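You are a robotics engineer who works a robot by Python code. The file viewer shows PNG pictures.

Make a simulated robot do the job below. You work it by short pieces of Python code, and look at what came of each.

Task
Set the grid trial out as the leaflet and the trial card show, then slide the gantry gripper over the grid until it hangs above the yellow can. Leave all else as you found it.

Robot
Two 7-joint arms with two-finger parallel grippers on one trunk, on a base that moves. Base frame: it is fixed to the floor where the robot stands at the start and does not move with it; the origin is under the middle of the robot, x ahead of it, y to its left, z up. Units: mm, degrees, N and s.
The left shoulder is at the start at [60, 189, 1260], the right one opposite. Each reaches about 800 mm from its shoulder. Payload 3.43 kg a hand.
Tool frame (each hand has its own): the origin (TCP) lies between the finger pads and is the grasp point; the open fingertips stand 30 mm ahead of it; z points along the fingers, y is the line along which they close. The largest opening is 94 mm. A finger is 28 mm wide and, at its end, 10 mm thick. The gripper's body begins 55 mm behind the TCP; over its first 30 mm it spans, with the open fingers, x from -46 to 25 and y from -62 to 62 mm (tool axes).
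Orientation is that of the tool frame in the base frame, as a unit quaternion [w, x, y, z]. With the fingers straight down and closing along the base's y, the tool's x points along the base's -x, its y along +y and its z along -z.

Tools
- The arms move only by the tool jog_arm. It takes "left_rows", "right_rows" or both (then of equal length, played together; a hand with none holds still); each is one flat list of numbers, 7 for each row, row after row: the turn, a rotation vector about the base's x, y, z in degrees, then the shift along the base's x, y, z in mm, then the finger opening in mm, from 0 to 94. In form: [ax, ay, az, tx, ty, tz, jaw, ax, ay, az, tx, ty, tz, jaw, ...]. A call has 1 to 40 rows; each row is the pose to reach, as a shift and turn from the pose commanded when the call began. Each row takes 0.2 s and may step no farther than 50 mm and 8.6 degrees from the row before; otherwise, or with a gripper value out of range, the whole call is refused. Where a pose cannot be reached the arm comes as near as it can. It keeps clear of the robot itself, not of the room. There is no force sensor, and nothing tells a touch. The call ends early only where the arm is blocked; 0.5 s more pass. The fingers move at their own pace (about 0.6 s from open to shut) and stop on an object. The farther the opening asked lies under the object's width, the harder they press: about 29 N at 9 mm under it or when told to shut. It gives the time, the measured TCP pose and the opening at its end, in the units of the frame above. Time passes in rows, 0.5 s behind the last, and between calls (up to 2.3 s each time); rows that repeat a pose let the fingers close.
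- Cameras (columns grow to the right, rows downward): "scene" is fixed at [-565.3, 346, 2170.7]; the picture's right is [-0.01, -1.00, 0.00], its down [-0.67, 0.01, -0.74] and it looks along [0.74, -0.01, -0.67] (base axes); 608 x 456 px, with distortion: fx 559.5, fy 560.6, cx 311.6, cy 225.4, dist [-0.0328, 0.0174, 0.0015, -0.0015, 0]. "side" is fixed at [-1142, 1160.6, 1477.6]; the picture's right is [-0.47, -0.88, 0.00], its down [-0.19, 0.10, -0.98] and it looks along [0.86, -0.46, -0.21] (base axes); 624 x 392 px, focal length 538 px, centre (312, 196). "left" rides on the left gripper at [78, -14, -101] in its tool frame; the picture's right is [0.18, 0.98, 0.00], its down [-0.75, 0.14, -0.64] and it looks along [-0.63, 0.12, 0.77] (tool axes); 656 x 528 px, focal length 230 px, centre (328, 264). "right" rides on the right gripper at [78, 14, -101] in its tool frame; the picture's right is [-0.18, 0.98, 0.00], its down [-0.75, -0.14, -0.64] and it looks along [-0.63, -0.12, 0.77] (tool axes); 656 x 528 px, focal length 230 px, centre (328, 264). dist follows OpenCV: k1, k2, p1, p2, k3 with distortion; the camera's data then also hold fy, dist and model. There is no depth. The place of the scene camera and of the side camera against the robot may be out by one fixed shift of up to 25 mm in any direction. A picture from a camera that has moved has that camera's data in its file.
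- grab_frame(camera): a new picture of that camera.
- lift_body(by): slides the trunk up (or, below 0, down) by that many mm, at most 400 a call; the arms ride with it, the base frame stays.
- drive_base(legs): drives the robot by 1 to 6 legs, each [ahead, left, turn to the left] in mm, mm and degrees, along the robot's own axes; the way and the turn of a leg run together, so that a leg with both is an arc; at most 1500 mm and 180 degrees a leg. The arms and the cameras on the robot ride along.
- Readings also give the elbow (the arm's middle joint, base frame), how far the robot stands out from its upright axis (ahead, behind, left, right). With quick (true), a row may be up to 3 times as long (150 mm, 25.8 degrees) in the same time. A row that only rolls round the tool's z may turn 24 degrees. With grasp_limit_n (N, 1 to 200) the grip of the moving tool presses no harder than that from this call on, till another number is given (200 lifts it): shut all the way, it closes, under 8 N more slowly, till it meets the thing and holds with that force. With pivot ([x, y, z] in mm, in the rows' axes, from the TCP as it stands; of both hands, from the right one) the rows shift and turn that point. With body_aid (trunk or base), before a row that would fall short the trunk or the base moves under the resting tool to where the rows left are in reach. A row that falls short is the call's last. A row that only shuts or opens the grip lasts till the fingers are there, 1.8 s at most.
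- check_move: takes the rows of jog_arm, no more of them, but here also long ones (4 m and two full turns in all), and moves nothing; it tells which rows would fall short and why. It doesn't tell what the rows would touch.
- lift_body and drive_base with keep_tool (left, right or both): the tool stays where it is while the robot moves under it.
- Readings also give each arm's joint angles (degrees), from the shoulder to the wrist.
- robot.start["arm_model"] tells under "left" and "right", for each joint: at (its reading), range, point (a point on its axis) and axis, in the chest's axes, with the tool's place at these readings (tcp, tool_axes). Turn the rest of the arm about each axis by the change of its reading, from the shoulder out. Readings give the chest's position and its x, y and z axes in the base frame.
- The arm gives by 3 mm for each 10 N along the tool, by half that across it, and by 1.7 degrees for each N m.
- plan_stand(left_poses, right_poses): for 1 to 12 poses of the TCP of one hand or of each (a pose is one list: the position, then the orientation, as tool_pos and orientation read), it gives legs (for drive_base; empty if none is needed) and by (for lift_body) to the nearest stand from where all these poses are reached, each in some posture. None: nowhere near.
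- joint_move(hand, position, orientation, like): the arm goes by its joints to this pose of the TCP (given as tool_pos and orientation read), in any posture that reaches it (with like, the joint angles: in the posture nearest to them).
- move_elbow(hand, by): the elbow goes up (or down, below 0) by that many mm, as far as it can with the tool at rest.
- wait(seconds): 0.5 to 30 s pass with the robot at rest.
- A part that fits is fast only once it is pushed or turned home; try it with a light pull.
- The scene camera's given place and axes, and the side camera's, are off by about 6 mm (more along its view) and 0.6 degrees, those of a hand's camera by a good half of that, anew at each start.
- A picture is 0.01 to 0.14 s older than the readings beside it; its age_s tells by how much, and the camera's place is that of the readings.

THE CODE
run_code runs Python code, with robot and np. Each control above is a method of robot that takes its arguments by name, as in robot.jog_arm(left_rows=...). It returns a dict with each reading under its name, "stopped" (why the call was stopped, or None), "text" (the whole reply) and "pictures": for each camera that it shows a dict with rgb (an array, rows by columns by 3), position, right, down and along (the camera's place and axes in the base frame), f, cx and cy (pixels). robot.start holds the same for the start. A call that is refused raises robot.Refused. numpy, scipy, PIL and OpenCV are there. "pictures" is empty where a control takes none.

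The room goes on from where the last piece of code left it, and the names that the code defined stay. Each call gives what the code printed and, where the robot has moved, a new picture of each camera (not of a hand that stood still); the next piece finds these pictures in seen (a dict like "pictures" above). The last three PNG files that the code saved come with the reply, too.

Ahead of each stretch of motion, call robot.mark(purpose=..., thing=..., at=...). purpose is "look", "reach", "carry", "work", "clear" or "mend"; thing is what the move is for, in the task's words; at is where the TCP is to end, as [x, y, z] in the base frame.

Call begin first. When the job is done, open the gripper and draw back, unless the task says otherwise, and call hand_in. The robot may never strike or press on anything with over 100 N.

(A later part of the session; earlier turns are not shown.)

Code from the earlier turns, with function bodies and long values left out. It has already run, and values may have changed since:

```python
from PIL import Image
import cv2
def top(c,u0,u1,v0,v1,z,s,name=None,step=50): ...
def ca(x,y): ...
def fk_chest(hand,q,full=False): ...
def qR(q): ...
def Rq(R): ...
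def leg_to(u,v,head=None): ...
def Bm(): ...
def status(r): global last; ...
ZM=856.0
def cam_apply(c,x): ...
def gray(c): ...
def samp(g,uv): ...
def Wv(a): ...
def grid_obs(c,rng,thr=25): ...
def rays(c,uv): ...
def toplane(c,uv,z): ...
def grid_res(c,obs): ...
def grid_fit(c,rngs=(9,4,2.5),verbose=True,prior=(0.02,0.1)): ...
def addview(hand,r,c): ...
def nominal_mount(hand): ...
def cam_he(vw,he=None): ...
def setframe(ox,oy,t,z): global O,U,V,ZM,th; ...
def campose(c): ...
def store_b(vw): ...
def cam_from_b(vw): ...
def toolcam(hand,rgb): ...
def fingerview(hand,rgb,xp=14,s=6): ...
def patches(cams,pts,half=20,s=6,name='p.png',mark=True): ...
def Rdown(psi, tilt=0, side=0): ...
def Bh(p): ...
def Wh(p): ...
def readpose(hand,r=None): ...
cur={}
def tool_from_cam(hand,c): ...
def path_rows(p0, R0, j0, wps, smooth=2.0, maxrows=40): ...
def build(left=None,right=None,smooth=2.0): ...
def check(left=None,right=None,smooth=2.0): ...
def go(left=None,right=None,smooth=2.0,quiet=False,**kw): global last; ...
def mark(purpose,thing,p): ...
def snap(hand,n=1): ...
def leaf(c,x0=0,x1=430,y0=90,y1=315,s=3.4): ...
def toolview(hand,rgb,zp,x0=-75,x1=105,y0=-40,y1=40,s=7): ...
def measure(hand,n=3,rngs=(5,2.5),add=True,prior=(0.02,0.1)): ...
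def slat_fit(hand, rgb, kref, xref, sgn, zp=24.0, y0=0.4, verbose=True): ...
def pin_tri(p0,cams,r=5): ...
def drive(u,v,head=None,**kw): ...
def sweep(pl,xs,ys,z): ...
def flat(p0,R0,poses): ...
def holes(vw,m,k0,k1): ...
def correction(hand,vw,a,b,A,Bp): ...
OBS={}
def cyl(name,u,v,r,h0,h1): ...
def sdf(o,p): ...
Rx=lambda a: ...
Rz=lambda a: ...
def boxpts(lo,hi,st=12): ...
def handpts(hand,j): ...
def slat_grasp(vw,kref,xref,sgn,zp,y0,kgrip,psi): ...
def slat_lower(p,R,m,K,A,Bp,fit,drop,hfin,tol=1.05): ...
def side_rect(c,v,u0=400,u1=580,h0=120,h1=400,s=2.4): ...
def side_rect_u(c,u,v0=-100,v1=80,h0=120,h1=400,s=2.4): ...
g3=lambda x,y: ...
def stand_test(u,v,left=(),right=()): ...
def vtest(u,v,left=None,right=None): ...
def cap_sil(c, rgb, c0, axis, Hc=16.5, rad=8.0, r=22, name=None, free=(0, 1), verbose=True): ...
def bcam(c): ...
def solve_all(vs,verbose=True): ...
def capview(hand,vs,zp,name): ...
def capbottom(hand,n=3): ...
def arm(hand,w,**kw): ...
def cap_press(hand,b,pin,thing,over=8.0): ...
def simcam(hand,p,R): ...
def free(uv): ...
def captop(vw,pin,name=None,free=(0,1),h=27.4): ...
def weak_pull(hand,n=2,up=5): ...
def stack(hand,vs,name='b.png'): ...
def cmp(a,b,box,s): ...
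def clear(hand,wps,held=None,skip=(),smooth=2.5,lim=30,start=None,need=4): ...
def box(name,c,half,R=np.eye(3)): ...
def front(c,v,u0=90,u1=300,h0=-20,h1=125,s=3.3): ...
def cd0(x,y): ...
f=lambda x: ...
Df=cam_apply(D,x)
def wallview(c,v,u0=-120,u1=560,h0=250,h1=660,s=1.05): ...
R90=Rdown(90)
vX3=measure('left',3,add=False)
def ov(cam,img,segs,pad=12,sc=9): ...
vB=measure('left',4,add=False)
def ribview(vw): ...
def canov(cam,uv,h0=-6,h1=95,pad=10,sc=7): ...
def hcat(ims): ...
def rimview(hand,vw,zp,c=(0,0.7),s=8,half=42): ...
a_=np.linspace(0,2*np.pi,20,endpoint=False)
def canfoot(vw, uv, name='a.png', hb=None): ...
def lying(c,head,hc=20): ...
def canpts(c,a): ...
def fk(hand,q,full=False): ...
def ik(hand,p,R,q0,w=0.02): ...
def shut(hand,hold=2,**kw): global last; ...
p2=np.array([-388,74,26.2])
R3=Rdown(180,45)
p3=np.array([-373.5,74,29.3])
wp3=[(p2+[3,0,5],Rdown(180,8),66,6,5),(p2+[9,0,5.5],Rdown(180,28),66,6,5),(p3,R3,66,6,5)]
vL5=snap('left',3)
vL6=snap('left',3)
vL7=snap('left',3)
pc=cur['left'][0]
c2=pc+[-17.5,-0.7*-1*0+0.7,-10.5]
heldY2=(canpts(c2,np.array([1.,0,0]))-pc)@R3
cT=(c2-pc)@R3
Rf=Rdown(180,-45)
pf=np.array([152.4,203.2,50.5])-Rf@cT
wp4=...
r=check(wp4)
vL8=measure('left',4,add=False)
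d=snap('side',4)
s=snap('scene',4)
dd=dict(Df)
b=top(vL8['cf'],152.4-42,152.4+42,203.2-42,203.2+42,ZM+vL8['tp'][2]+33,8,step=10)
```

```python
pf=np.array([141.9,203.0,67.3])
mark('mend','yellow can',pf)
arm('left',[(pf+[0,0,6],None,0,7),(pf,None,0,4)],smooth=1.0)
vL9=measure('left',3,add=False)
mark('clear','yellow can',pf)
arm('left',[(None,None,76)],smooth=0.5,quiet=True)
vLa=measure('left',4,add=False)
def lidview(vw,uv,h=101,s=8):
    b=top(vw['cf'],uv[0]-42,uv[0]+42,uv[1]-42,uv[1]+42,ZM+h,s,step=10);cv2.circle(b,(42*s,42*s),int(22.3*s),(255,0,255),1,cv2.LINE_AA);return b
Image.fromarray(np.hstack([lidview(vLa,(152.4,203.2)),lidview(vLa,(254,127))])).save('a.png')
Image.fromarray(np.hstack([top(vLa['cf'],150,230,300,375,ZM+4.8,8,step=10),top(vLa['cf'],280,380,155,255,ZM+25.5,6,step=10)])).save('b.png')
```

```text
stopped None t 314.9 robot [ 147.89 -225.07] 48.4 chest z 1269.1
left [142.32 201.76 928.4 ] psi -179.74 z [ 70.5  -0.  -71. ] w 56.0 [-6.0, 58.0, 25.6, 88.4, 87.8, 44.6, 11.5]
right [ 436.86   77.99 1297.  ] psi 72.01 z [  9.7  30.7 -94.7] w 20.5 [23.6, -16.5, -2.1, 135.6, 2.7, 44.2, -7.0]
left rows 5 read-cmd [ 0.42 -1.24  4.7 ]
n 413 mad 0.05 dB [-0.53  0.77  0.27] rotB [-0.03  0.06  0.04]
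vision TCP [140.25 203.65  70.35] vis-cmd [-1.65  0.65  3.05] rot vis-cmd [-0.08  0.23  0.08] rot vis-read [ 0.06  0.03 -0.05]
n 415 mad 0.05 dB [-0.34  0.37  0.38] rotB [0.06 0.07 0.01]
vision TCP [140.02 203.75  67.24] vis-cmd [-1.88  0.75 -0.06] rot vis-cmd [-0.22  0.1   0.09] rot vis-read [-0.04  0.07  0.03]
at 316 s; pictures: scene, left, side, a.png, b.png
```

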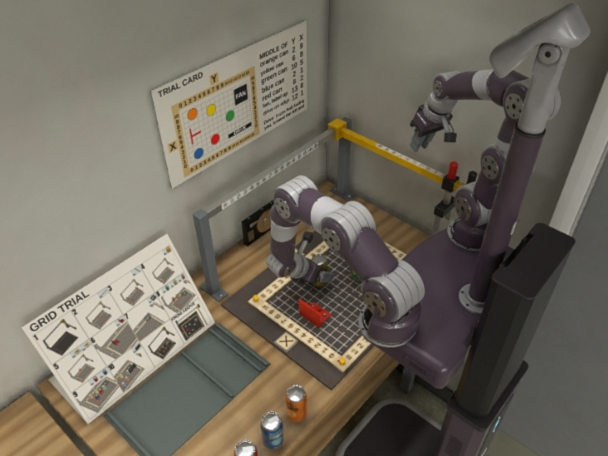

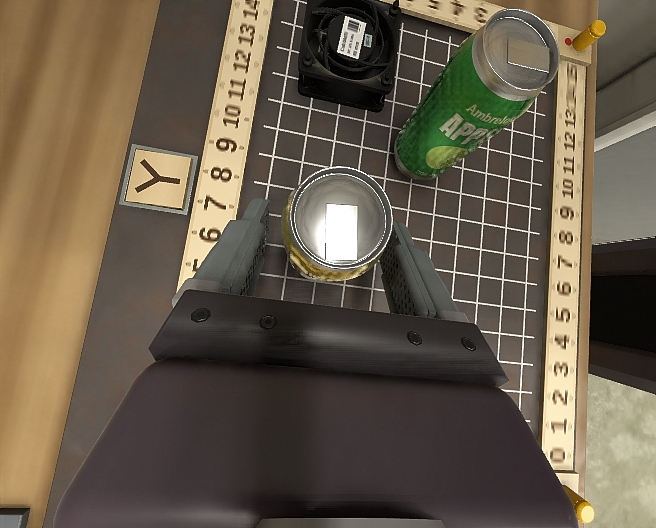

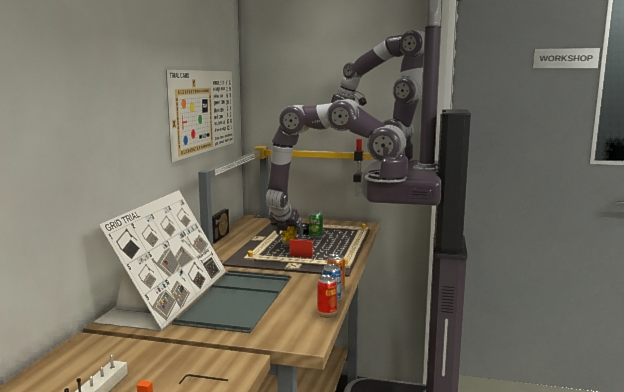

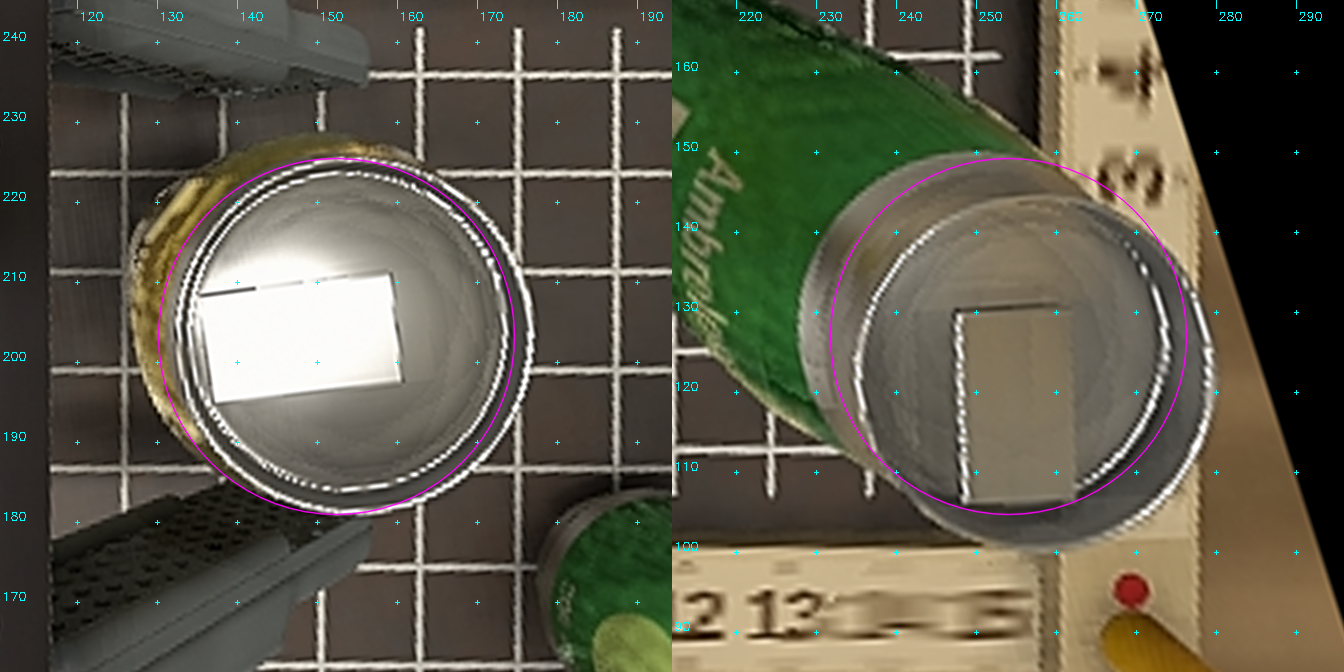

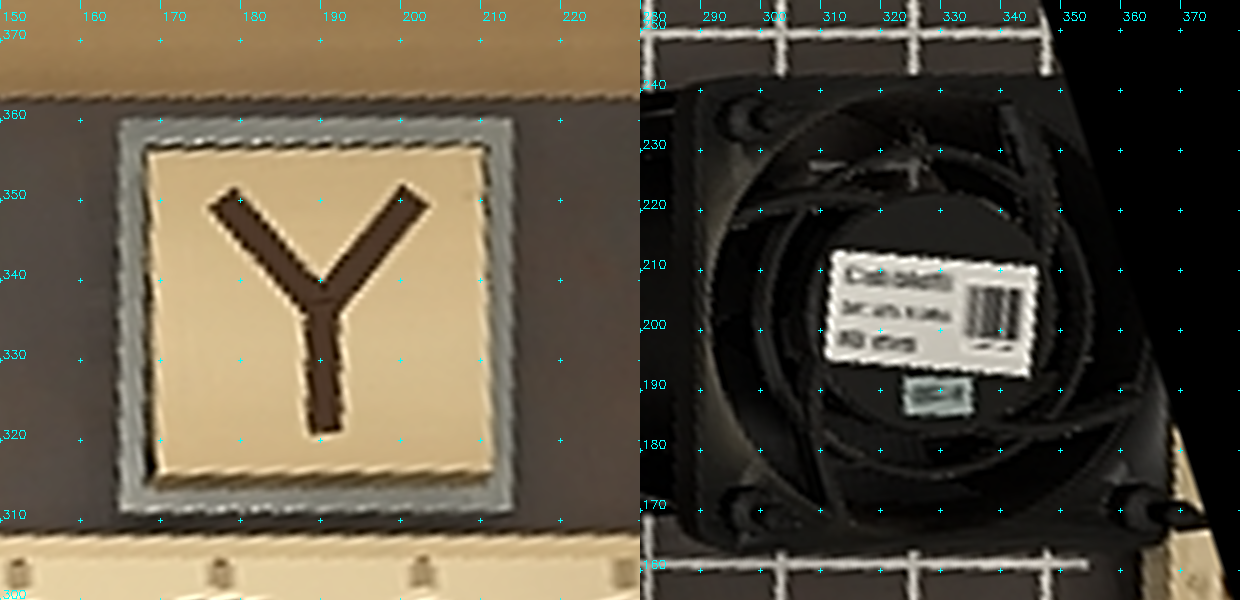

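```python
vLb=measure('left',10,add=False)
ims=[top(vLb['cf'],158,223,305,370,ZM+h_,11,step=10) for h_ in (0,4.8)]
Image.fromarray(np.hstack(ims)).save('a.png')
Image.fromarray(np.hstack([np.array(Image.fromarray(vLb['c']['rgb']).crop((112,135,207,225)).resize((855,810),Image.BICUBIC)),np.array(Image.fromarray(vX3['c']['rgb']).crop((284,178,379,268)).resize((855,810),Image.BICUBIC))])).save('b.png')
vr=snap('right',8)
Image.fromarray(np.hstack([top(vr['cf'],158,223,305,370,ZM+3,11,step=10),top(vB['cf'],158,223,305,370,ZM+3,11,step=10)])).save('c.png')
```

```text
n 414 mad 0.05 dB [-0.34  0.36  0.38] rotB [0.06 0.07 0.01]
vision TCP [140.02 203.75  67.24] vis-cmd [-1.88  0.75 -0.06] rot vis-cmd [-0.22  0.1   0.09] rot vis-read [-0.03  0.07  0.03]
at 316 s; pictures: a.png, b.png, c.png
```

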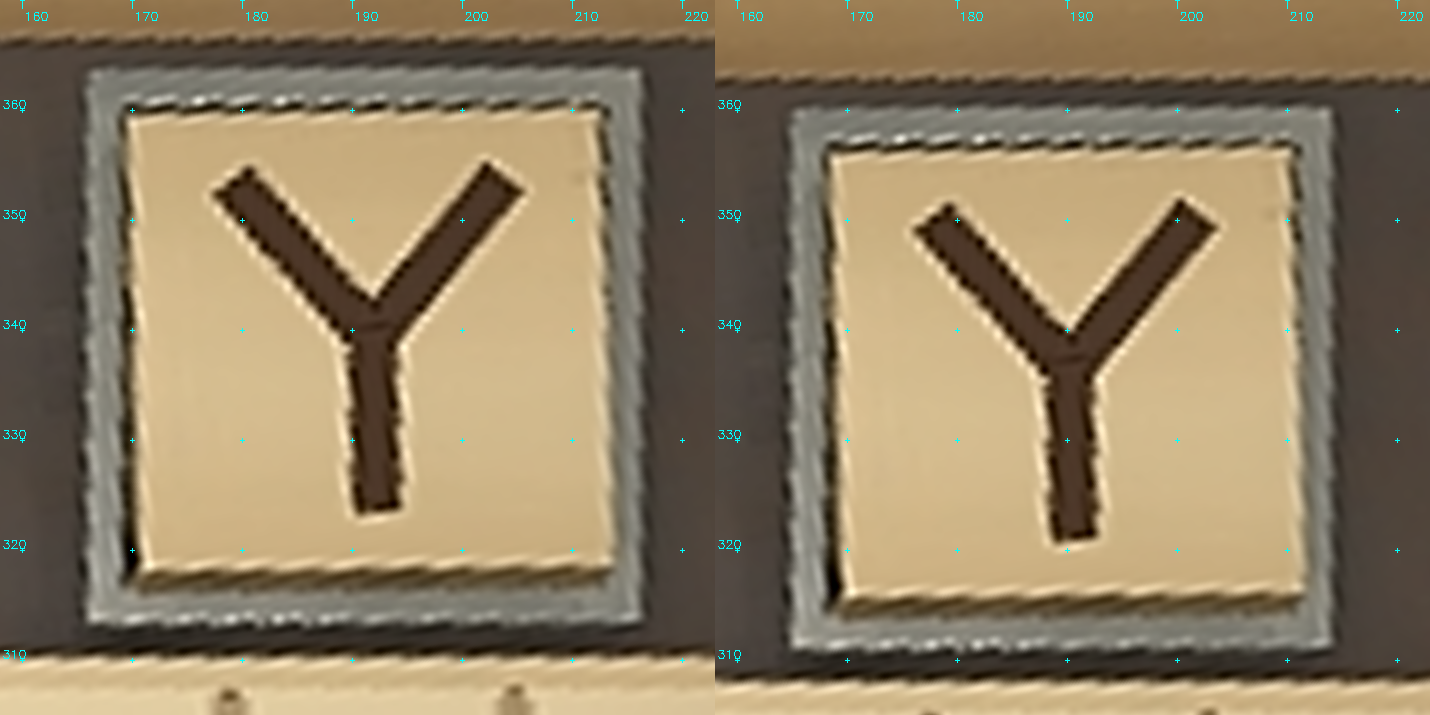

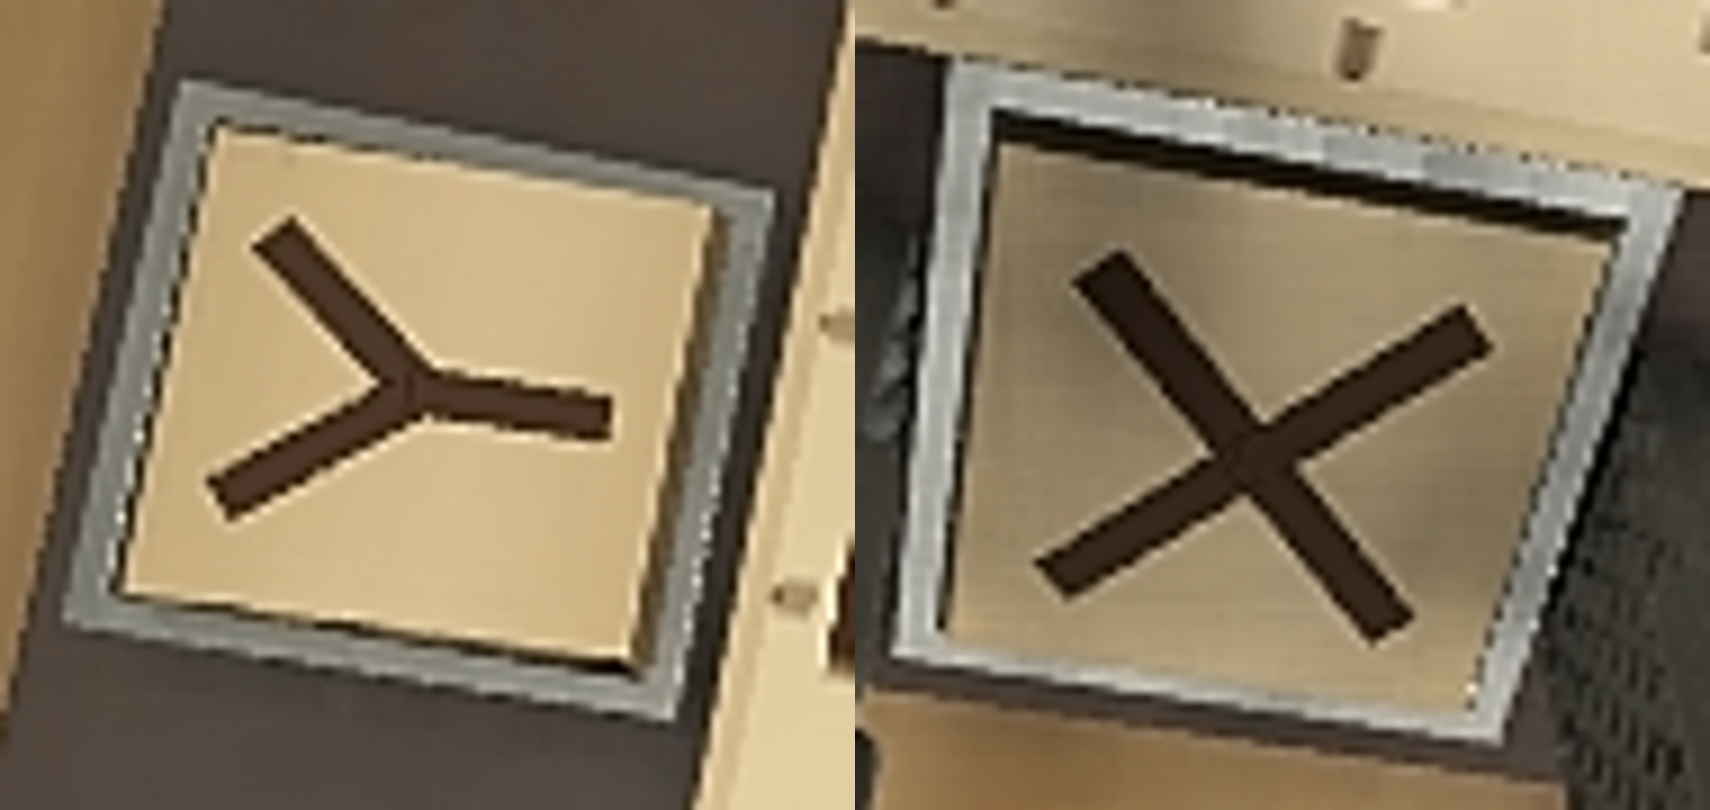

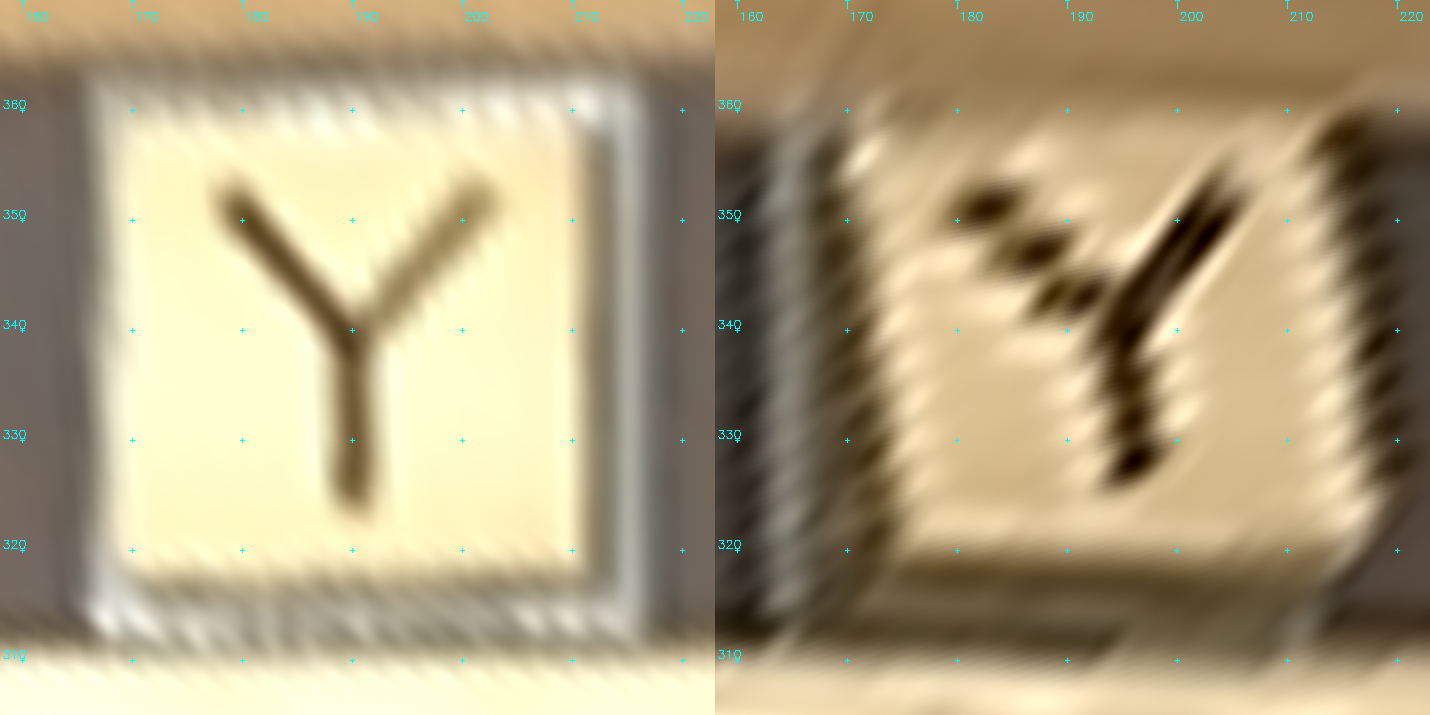

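```python
cyl('yellow',154.8,203.3,26.5,0,103);cyl('green',254.2,126,26.5,0,103)
wp=[((128,203.5,95),None,76,16),((122,204,145),Rdown(178,-38),76,25),((150,265,150),Rdown(135,-15),30,35),((188,326,95),R90,0,35),((190.6,333,48),R90,0,20)]
clear('left',wp,need=6)
r=check(wp+[((190.6,333,32),R90,0,20),((190.6,338,32),R90,0,20)])
assert 'every row' in r['text']
mark('mend','Y tile',(190.6,333,48))
arm('left',wp)
vT1=measure('left',6,add=False)
Image.fromarray(np.hstack([top(vT1['cf'],158,223,300,370,ZM+h_,11,step=10) for h_ in (2.3,7)])).save('a.png')
```

```text
rows 21 clearances {('hand', 'yellow'): (10.4, 8)}
22 every row is in reach
stopped None t 320.5 robot [ 147.89 -225.07] 48.4 chest z 1269.1
left [191.43 330.8  905.  ] psi 90.52 z [   0.3    0.1 -100. ] w 0.0 [-25.0, 85.3, -1.4, 47.6, 0.1, 48.3, 25.2]
right [ 437.31   78.39 1297.5 ] psi 72.01 z [  9.7  30.7 -94.7] w 20.5 [23.7, -16.6, -2.1, 135.7, 2.7, 44.3, -7.1]
left rows 21 read-cmd [ 0.83 -2.2   0.6 ]
n 82 mad 0.02 dB [-0.21 -1.88 -0.51] rotB [ 0.16 -0.04 -0.08]
vision TCP [190.8  333.04  49.11] vis-cmd [0.2  0.04 1.11] rot vis-cmd [ 0.24 -0.05  0.38] rot vis-read [ 0.18  0.11 -0.15]
at 321 s; pictures: scene, left, side, a.png
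```

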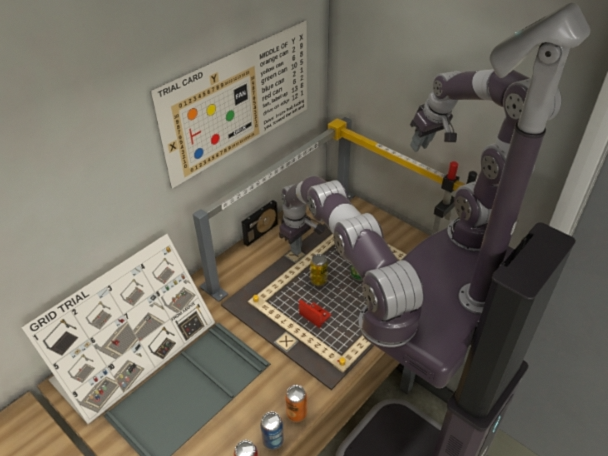

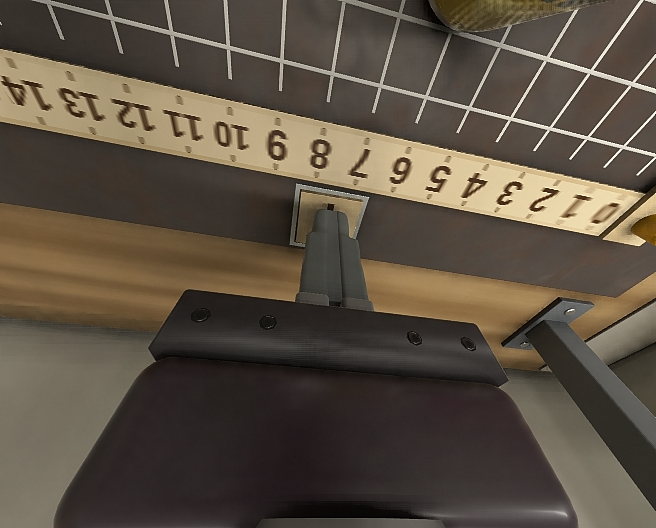

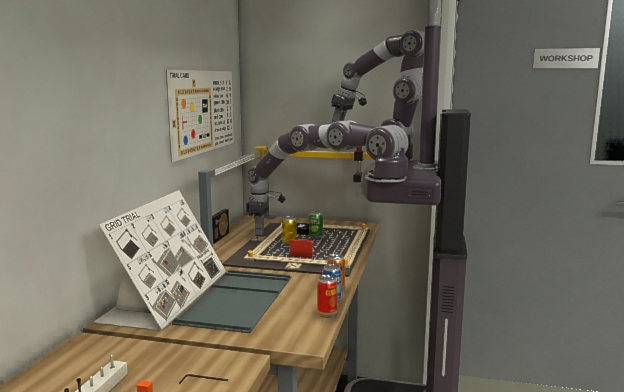

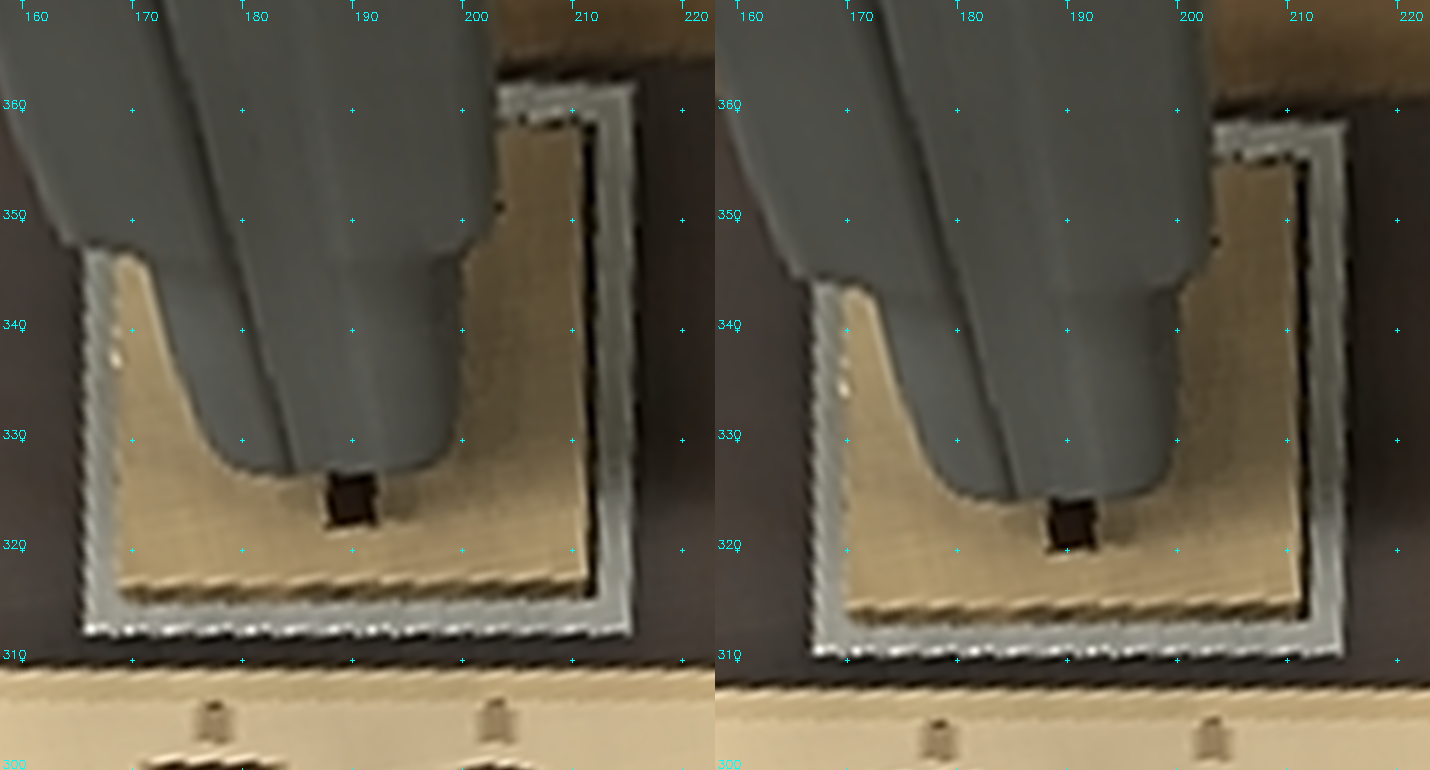

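```python
mark('mend','Y tile',(190.9,337,33))
arm('left',[((190.6,333,39),R90,0,7),((190.6,333,32.3),R90,0,4),((190.9,337,32.3),R90,0,2)],smooth=0.6)
vT2=measure('left',6,add=False)
Image.fromarray(np.hstack([top(v_['cf'],158,223,300,370,ZM+2.3,11,step=10) for v_ in (vT1,vT2)])).save('a.png')
```

```text
stopped None t 322.0 robot [ 147.82 -225.14] 48.4 chest z 1270.0
left [191.51 334.63 891.9 ] psi 90.52 z [   0.2   -0.1 -100. ] w 0.0 [-24.9, 90.1, -3.0, 42.4, 0.1, 50.5, 25.0]
right [ 436.94   77.   1296.5 ] psi 72.02 z [  9.8  30.8 -94.6] w 20.5 [23.6, -16.5, -2.1, 135.6, 2.7, 44.2, -7.0]
left rows 6 read-cmd [ 0.61 -2.37  3.2 ]
n 67 mad 0.02 dB [-0.31  0.04 -0.03] rotB [ 0.03 -0.02 -0.01]
vision TCP [190.71 335.55  34.98] vis-cmd [-0.19 -1.45  2.68] rot vis-cmd [ 0.01 -0.04  0.39] rot vis-read [ 0.06  0.07 -0.13]
at 322 s; pictures: scene, left, side, a.png
```

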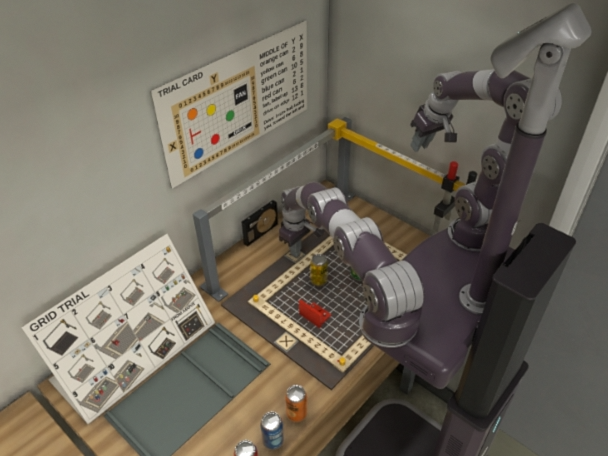

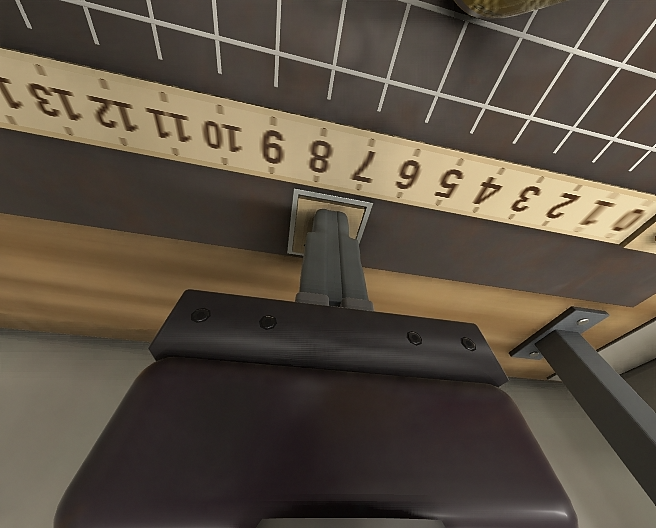

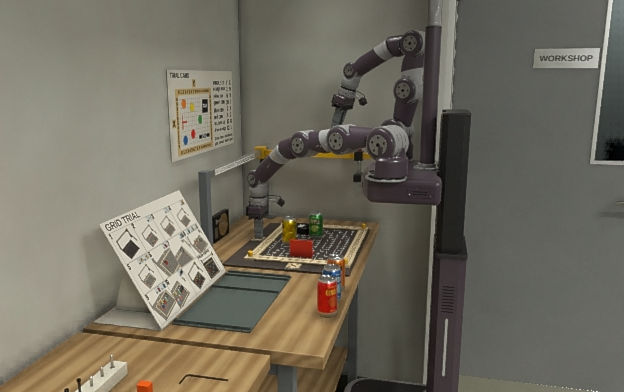

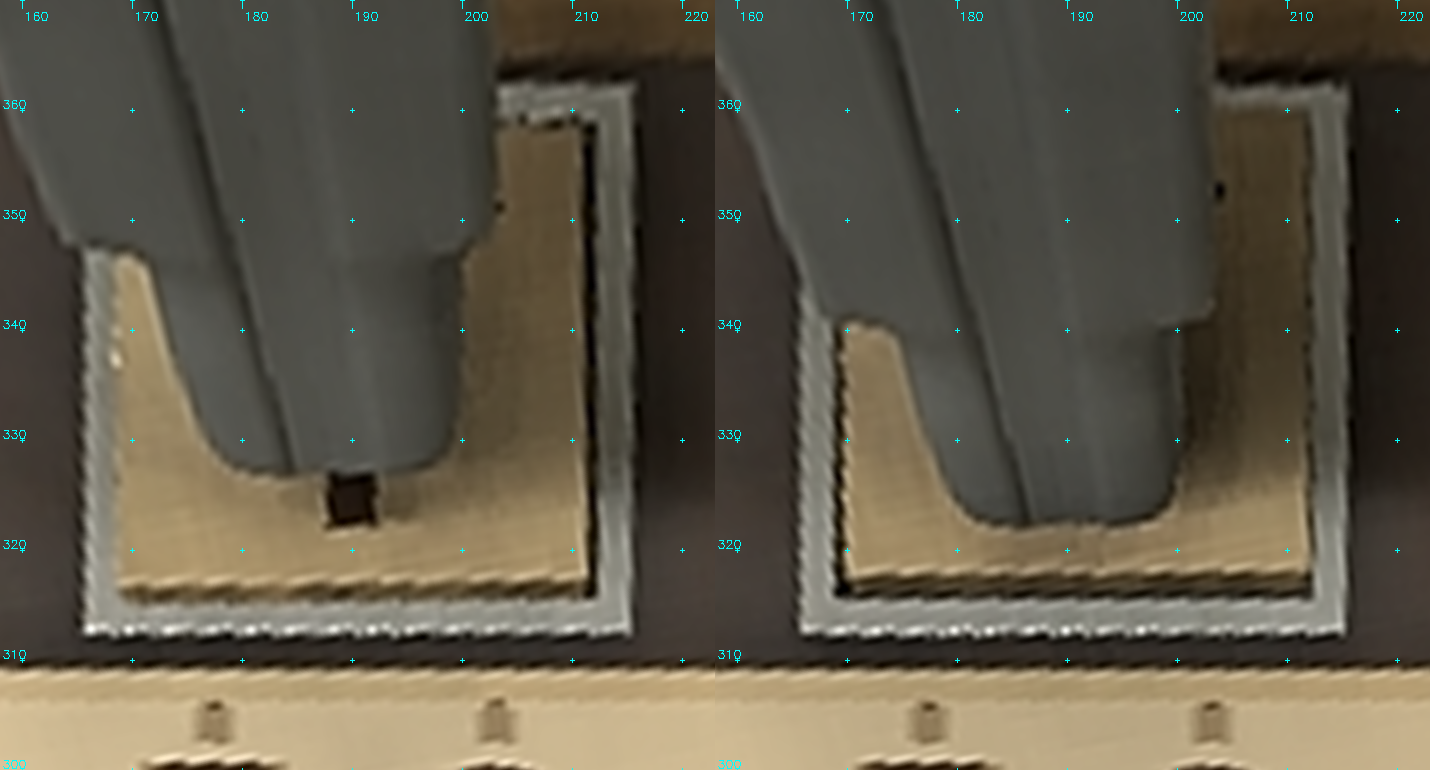

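```python
gO=np.array([-214.3,-41.0,0])
wp=[((190.7,336,50),R90,0,12),((170,325,120),R90,20,35),((60,250,175),R90,50,44),((-170,10,172),R90,72,46),(gO+[0,0,158],R90,72,35),(gO+[0,0,137],R90,72,22)]
clear('left',wp,need=10)
r=check(wp+[(gO+[0,0,62],R90,72,22)])
assert 'every row' in r['text']
mark('reach','orange can',gO+[0,0,137])
arm('left',wp)
vC=measure('left',6,add=False)
Image.fromarray(rimview('left',vC,43)).save('a.png')
Image.fromarray(np.hstack([top(vC['cf'],158,223,305,370,ZM+4.5,8,step=10),top(vC['cf'],-108,-43,95,160,ZM+4.5,8,step=10)])).save('b.png')
```

```text
rows 20 clearances {('hand', 'yellow'): (26.6, 1), ('hand', 'orange'): (14.4, 20), ('hand', 'blue'): (20.5, 20)}
23 every row is in reach
stopped None t 327.0 robot [ 147.89 -225.07] 48.4 chest z 1263.3
left [-213.61  -40.94  994.5 ] psi 90.12 z [   0.3    0.3 -100. ] w 72.2 [54.8, 17.6, 39.6, 127.4, -3.6, -4.6, -51.2]
right [ 433.67   77.97 1297.6 ] psi 72.04 z [ 10.   30.7 -94.6] w 20.5 [23.6, -15.9, -3.9, 135.7, 2.7, 45.3, -7.0]
left rows 20 read-cmd [0.69 0.06 1.1 ]
n 306 mad 0.10 dB [-0.12 -0.5  -0.75] rotB [-0.    0.02  0.01]
vision TCP [-214.78  -40.95  137.54] vis-cmd [-0.48  0.05  0.54] rot vis-cmd [ 0.31 -0.19  0.07] rot vis-read [ 0.15  0.01 -0.05]
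at 327 s; pictures: scene, left, side, a.png, b.png
```

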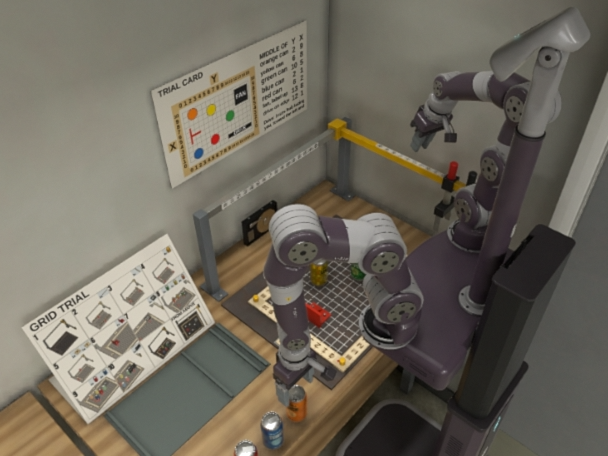

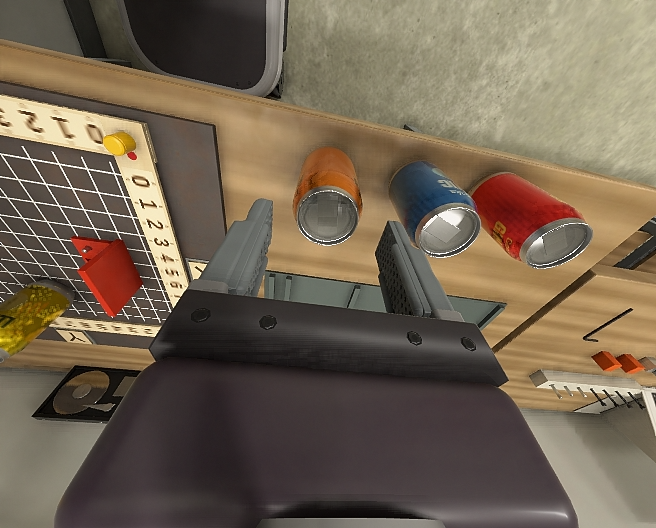

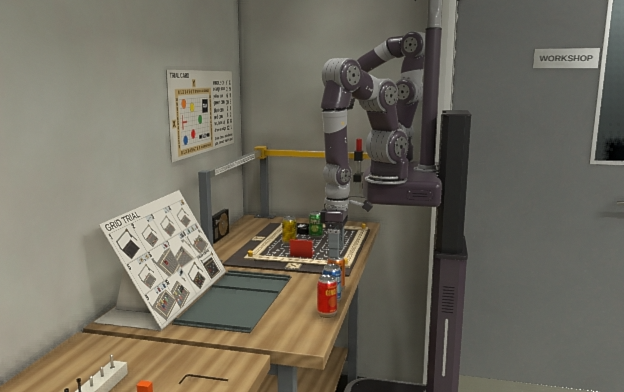

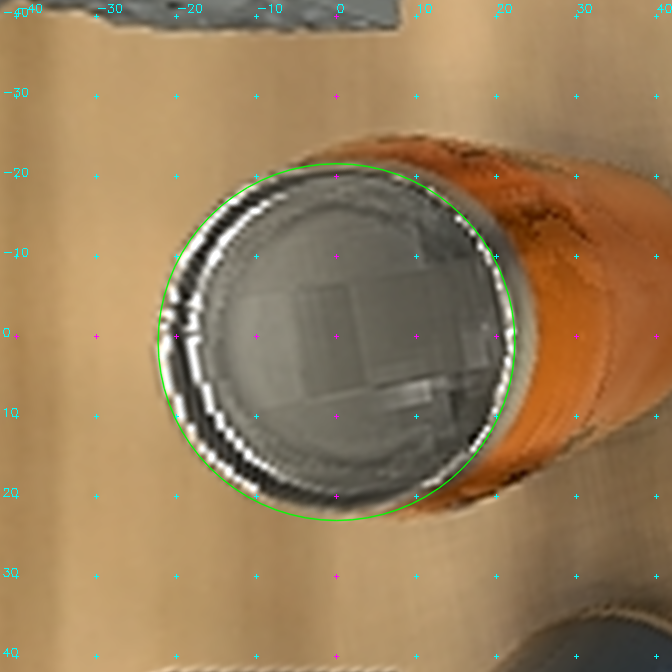

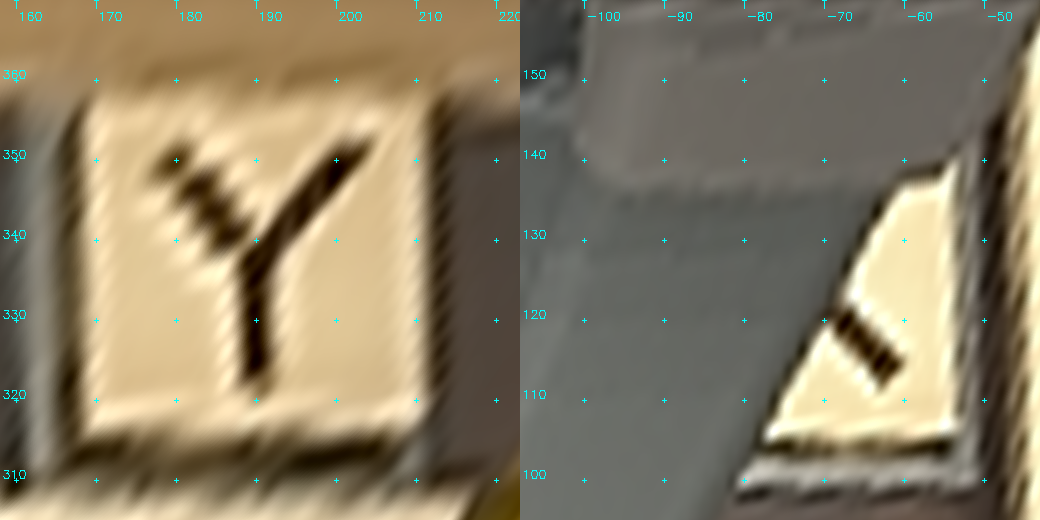

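```python
mark('reach','orange can',gO+[0,0,64])
arm('left',[(gO+[0.2,0.2,64],R90,70,22)],smooth=1.5,quiet=True)
shut('left')
vC2=snap('left',3)
mark('carry','orange can',gO+[0,4,94])
arm('left',[(gO+[0.2,4,94],R90,0,12)],smooth=1.5)
vC3=snap('left',3)
Image.fromarray(np.hstack([rimview('left',v_,-30) for v_ in (vC2,vC3)])).save('a.png')
Image.fromarray(np.hstack([top(v_['cf'],-108,-43,95,160,ZM+4.5,9,step=10) for v_ in (vB,vX3)])).save('b.png')
```

```text
t 329.4 width 52.1
stopped None t 330.7 robot [ 147.89 -225.07] 48.4 chest z 1263.3
left [-213.49  -36.56  951.7 ] psi 90.12 z [   0.4    0.5 -100. ] w 52.1 [53.9, 25.5, 44.5, 120.5, -1.7, -10.5, -52.2]
right [ 433.67   77.97 1297.6 ] psi 72.04 z [ 10.   30.7 -94.6] w 20.5 [23.6, -15.9, -3.9, 135.7, 2.6, 45.3, -6.9]
left rows 5 read-cmd [0.61 0.44 1.3 ]
at 331 s; pictures: scene, left, side, a.png, b.png
```

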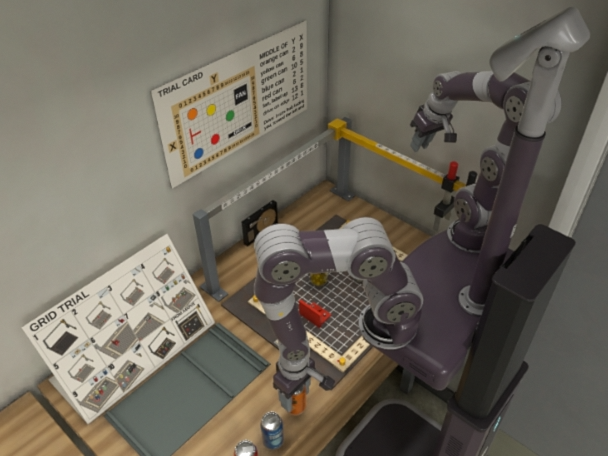

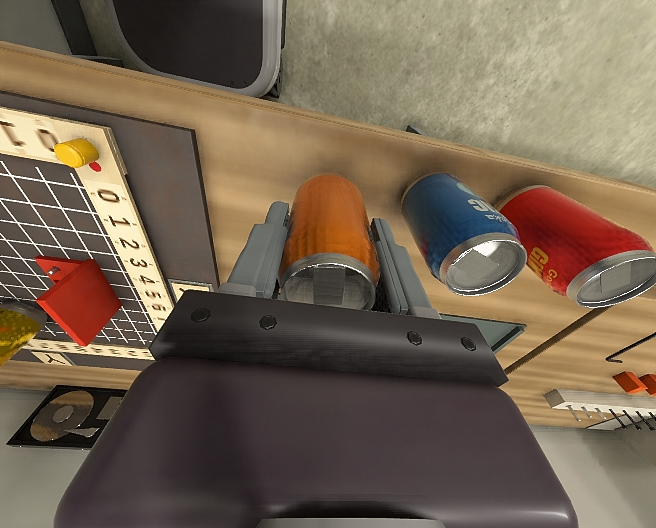

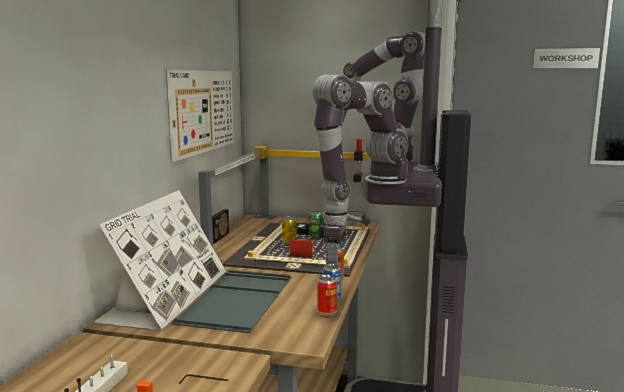

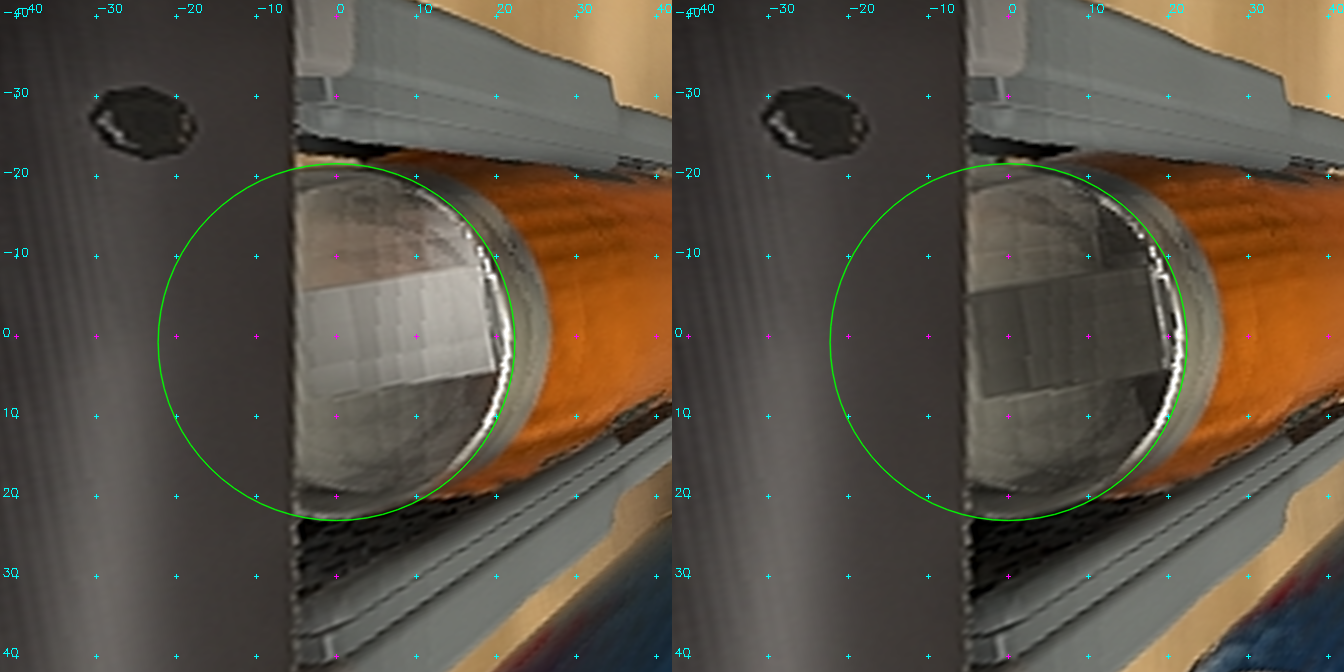

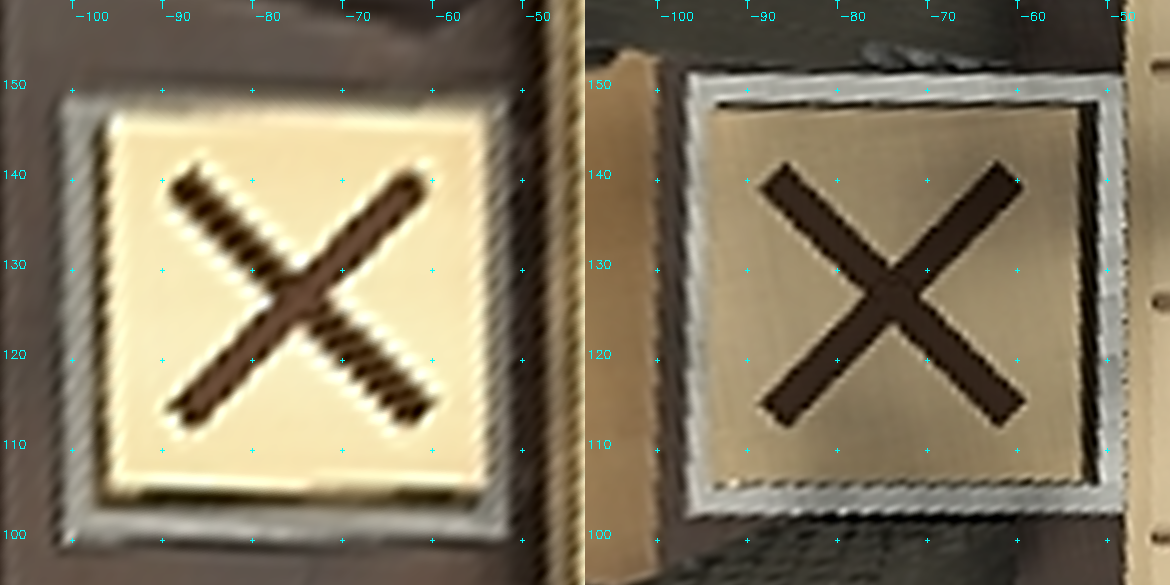

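```python
OBS.pop('orange')
heldC=np.vstack([np.stack([26.5*np.cos(a_),26.5*np.sin(a_),0*a_+z],1) for z in np.linspace(-30,73,9)]+[[[0,0,73]]])
wp=[((-195,20,135),None,0,26),((-80,190,150),None,0,38),((30,228,140),None,0,36),((50.8,228,118),None,0,25),((50.8,228,86),None,0,18)]
clear('left',wp,held=heldC,need=12)
mark('carry','orange can',(51.5,228,73))
arm('left',wp,smooth=2.5)
vC3=measure('left',4,add=False)
def canfoot(vw,uv,zt=-30,hb=None,name='a.png'):
    a=rimview('left',vw,zt,s=7)
    hb=vw['tp'][2]-(103+zt) if hb is None else hb
    b=top(vw['cf'],uv[0]-42,uv[0]+42,uv[1]-42,uv[1]+42,ZM+hb+7,7,step=10)
    cv2.circle(b,(42*7,42*7),int(26.5*7),(255,0,255),1,cv2.LINE_AA)
    Image.fromarray(np.hstack([a,b,lidview(vw,uv,hb+103,7)])).save(name)
canfoot(vC3,(50.8,228.6))
```

```text
rows 17 clearances {('held', 'bwall'): (29.2, 12)}
stopped None t 335.1 robot [ 147.89 -225.07] 48.4 chest z 1264.9
left [ 50.91 227.45 944.6 ] psi 90.12 z [   0.3    0.3 -100. ] w 52.1 [-13.1, 43.2, 31.1, 84.8, 0.2, 20.6, 12.9]
right [ 436.92   77.92 1296.3 ] psi 72.03 z [  9.9  30.6 -94.7] w 20.5 [23.6, -15.4, -4.8, 136.3, 2.7, 45.2, -7.0]
left rows 17 read-cmd [ 0.11 -0.55  2.2 ]
n 183 mad 0.04 dB [0.89 0.6  0.38] rotB [-0.05  0.   -0.08]
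vision TCP [ 50.61 228.54  87.24] vis-cmd [-0.19  0.54  1.24] rot vis-cmd [ 0.27 -0.1   0.11] rot vis-read [ 0.11  0.1  -0.01]
at 335 s; pictures: scene, left, side, a.png
```

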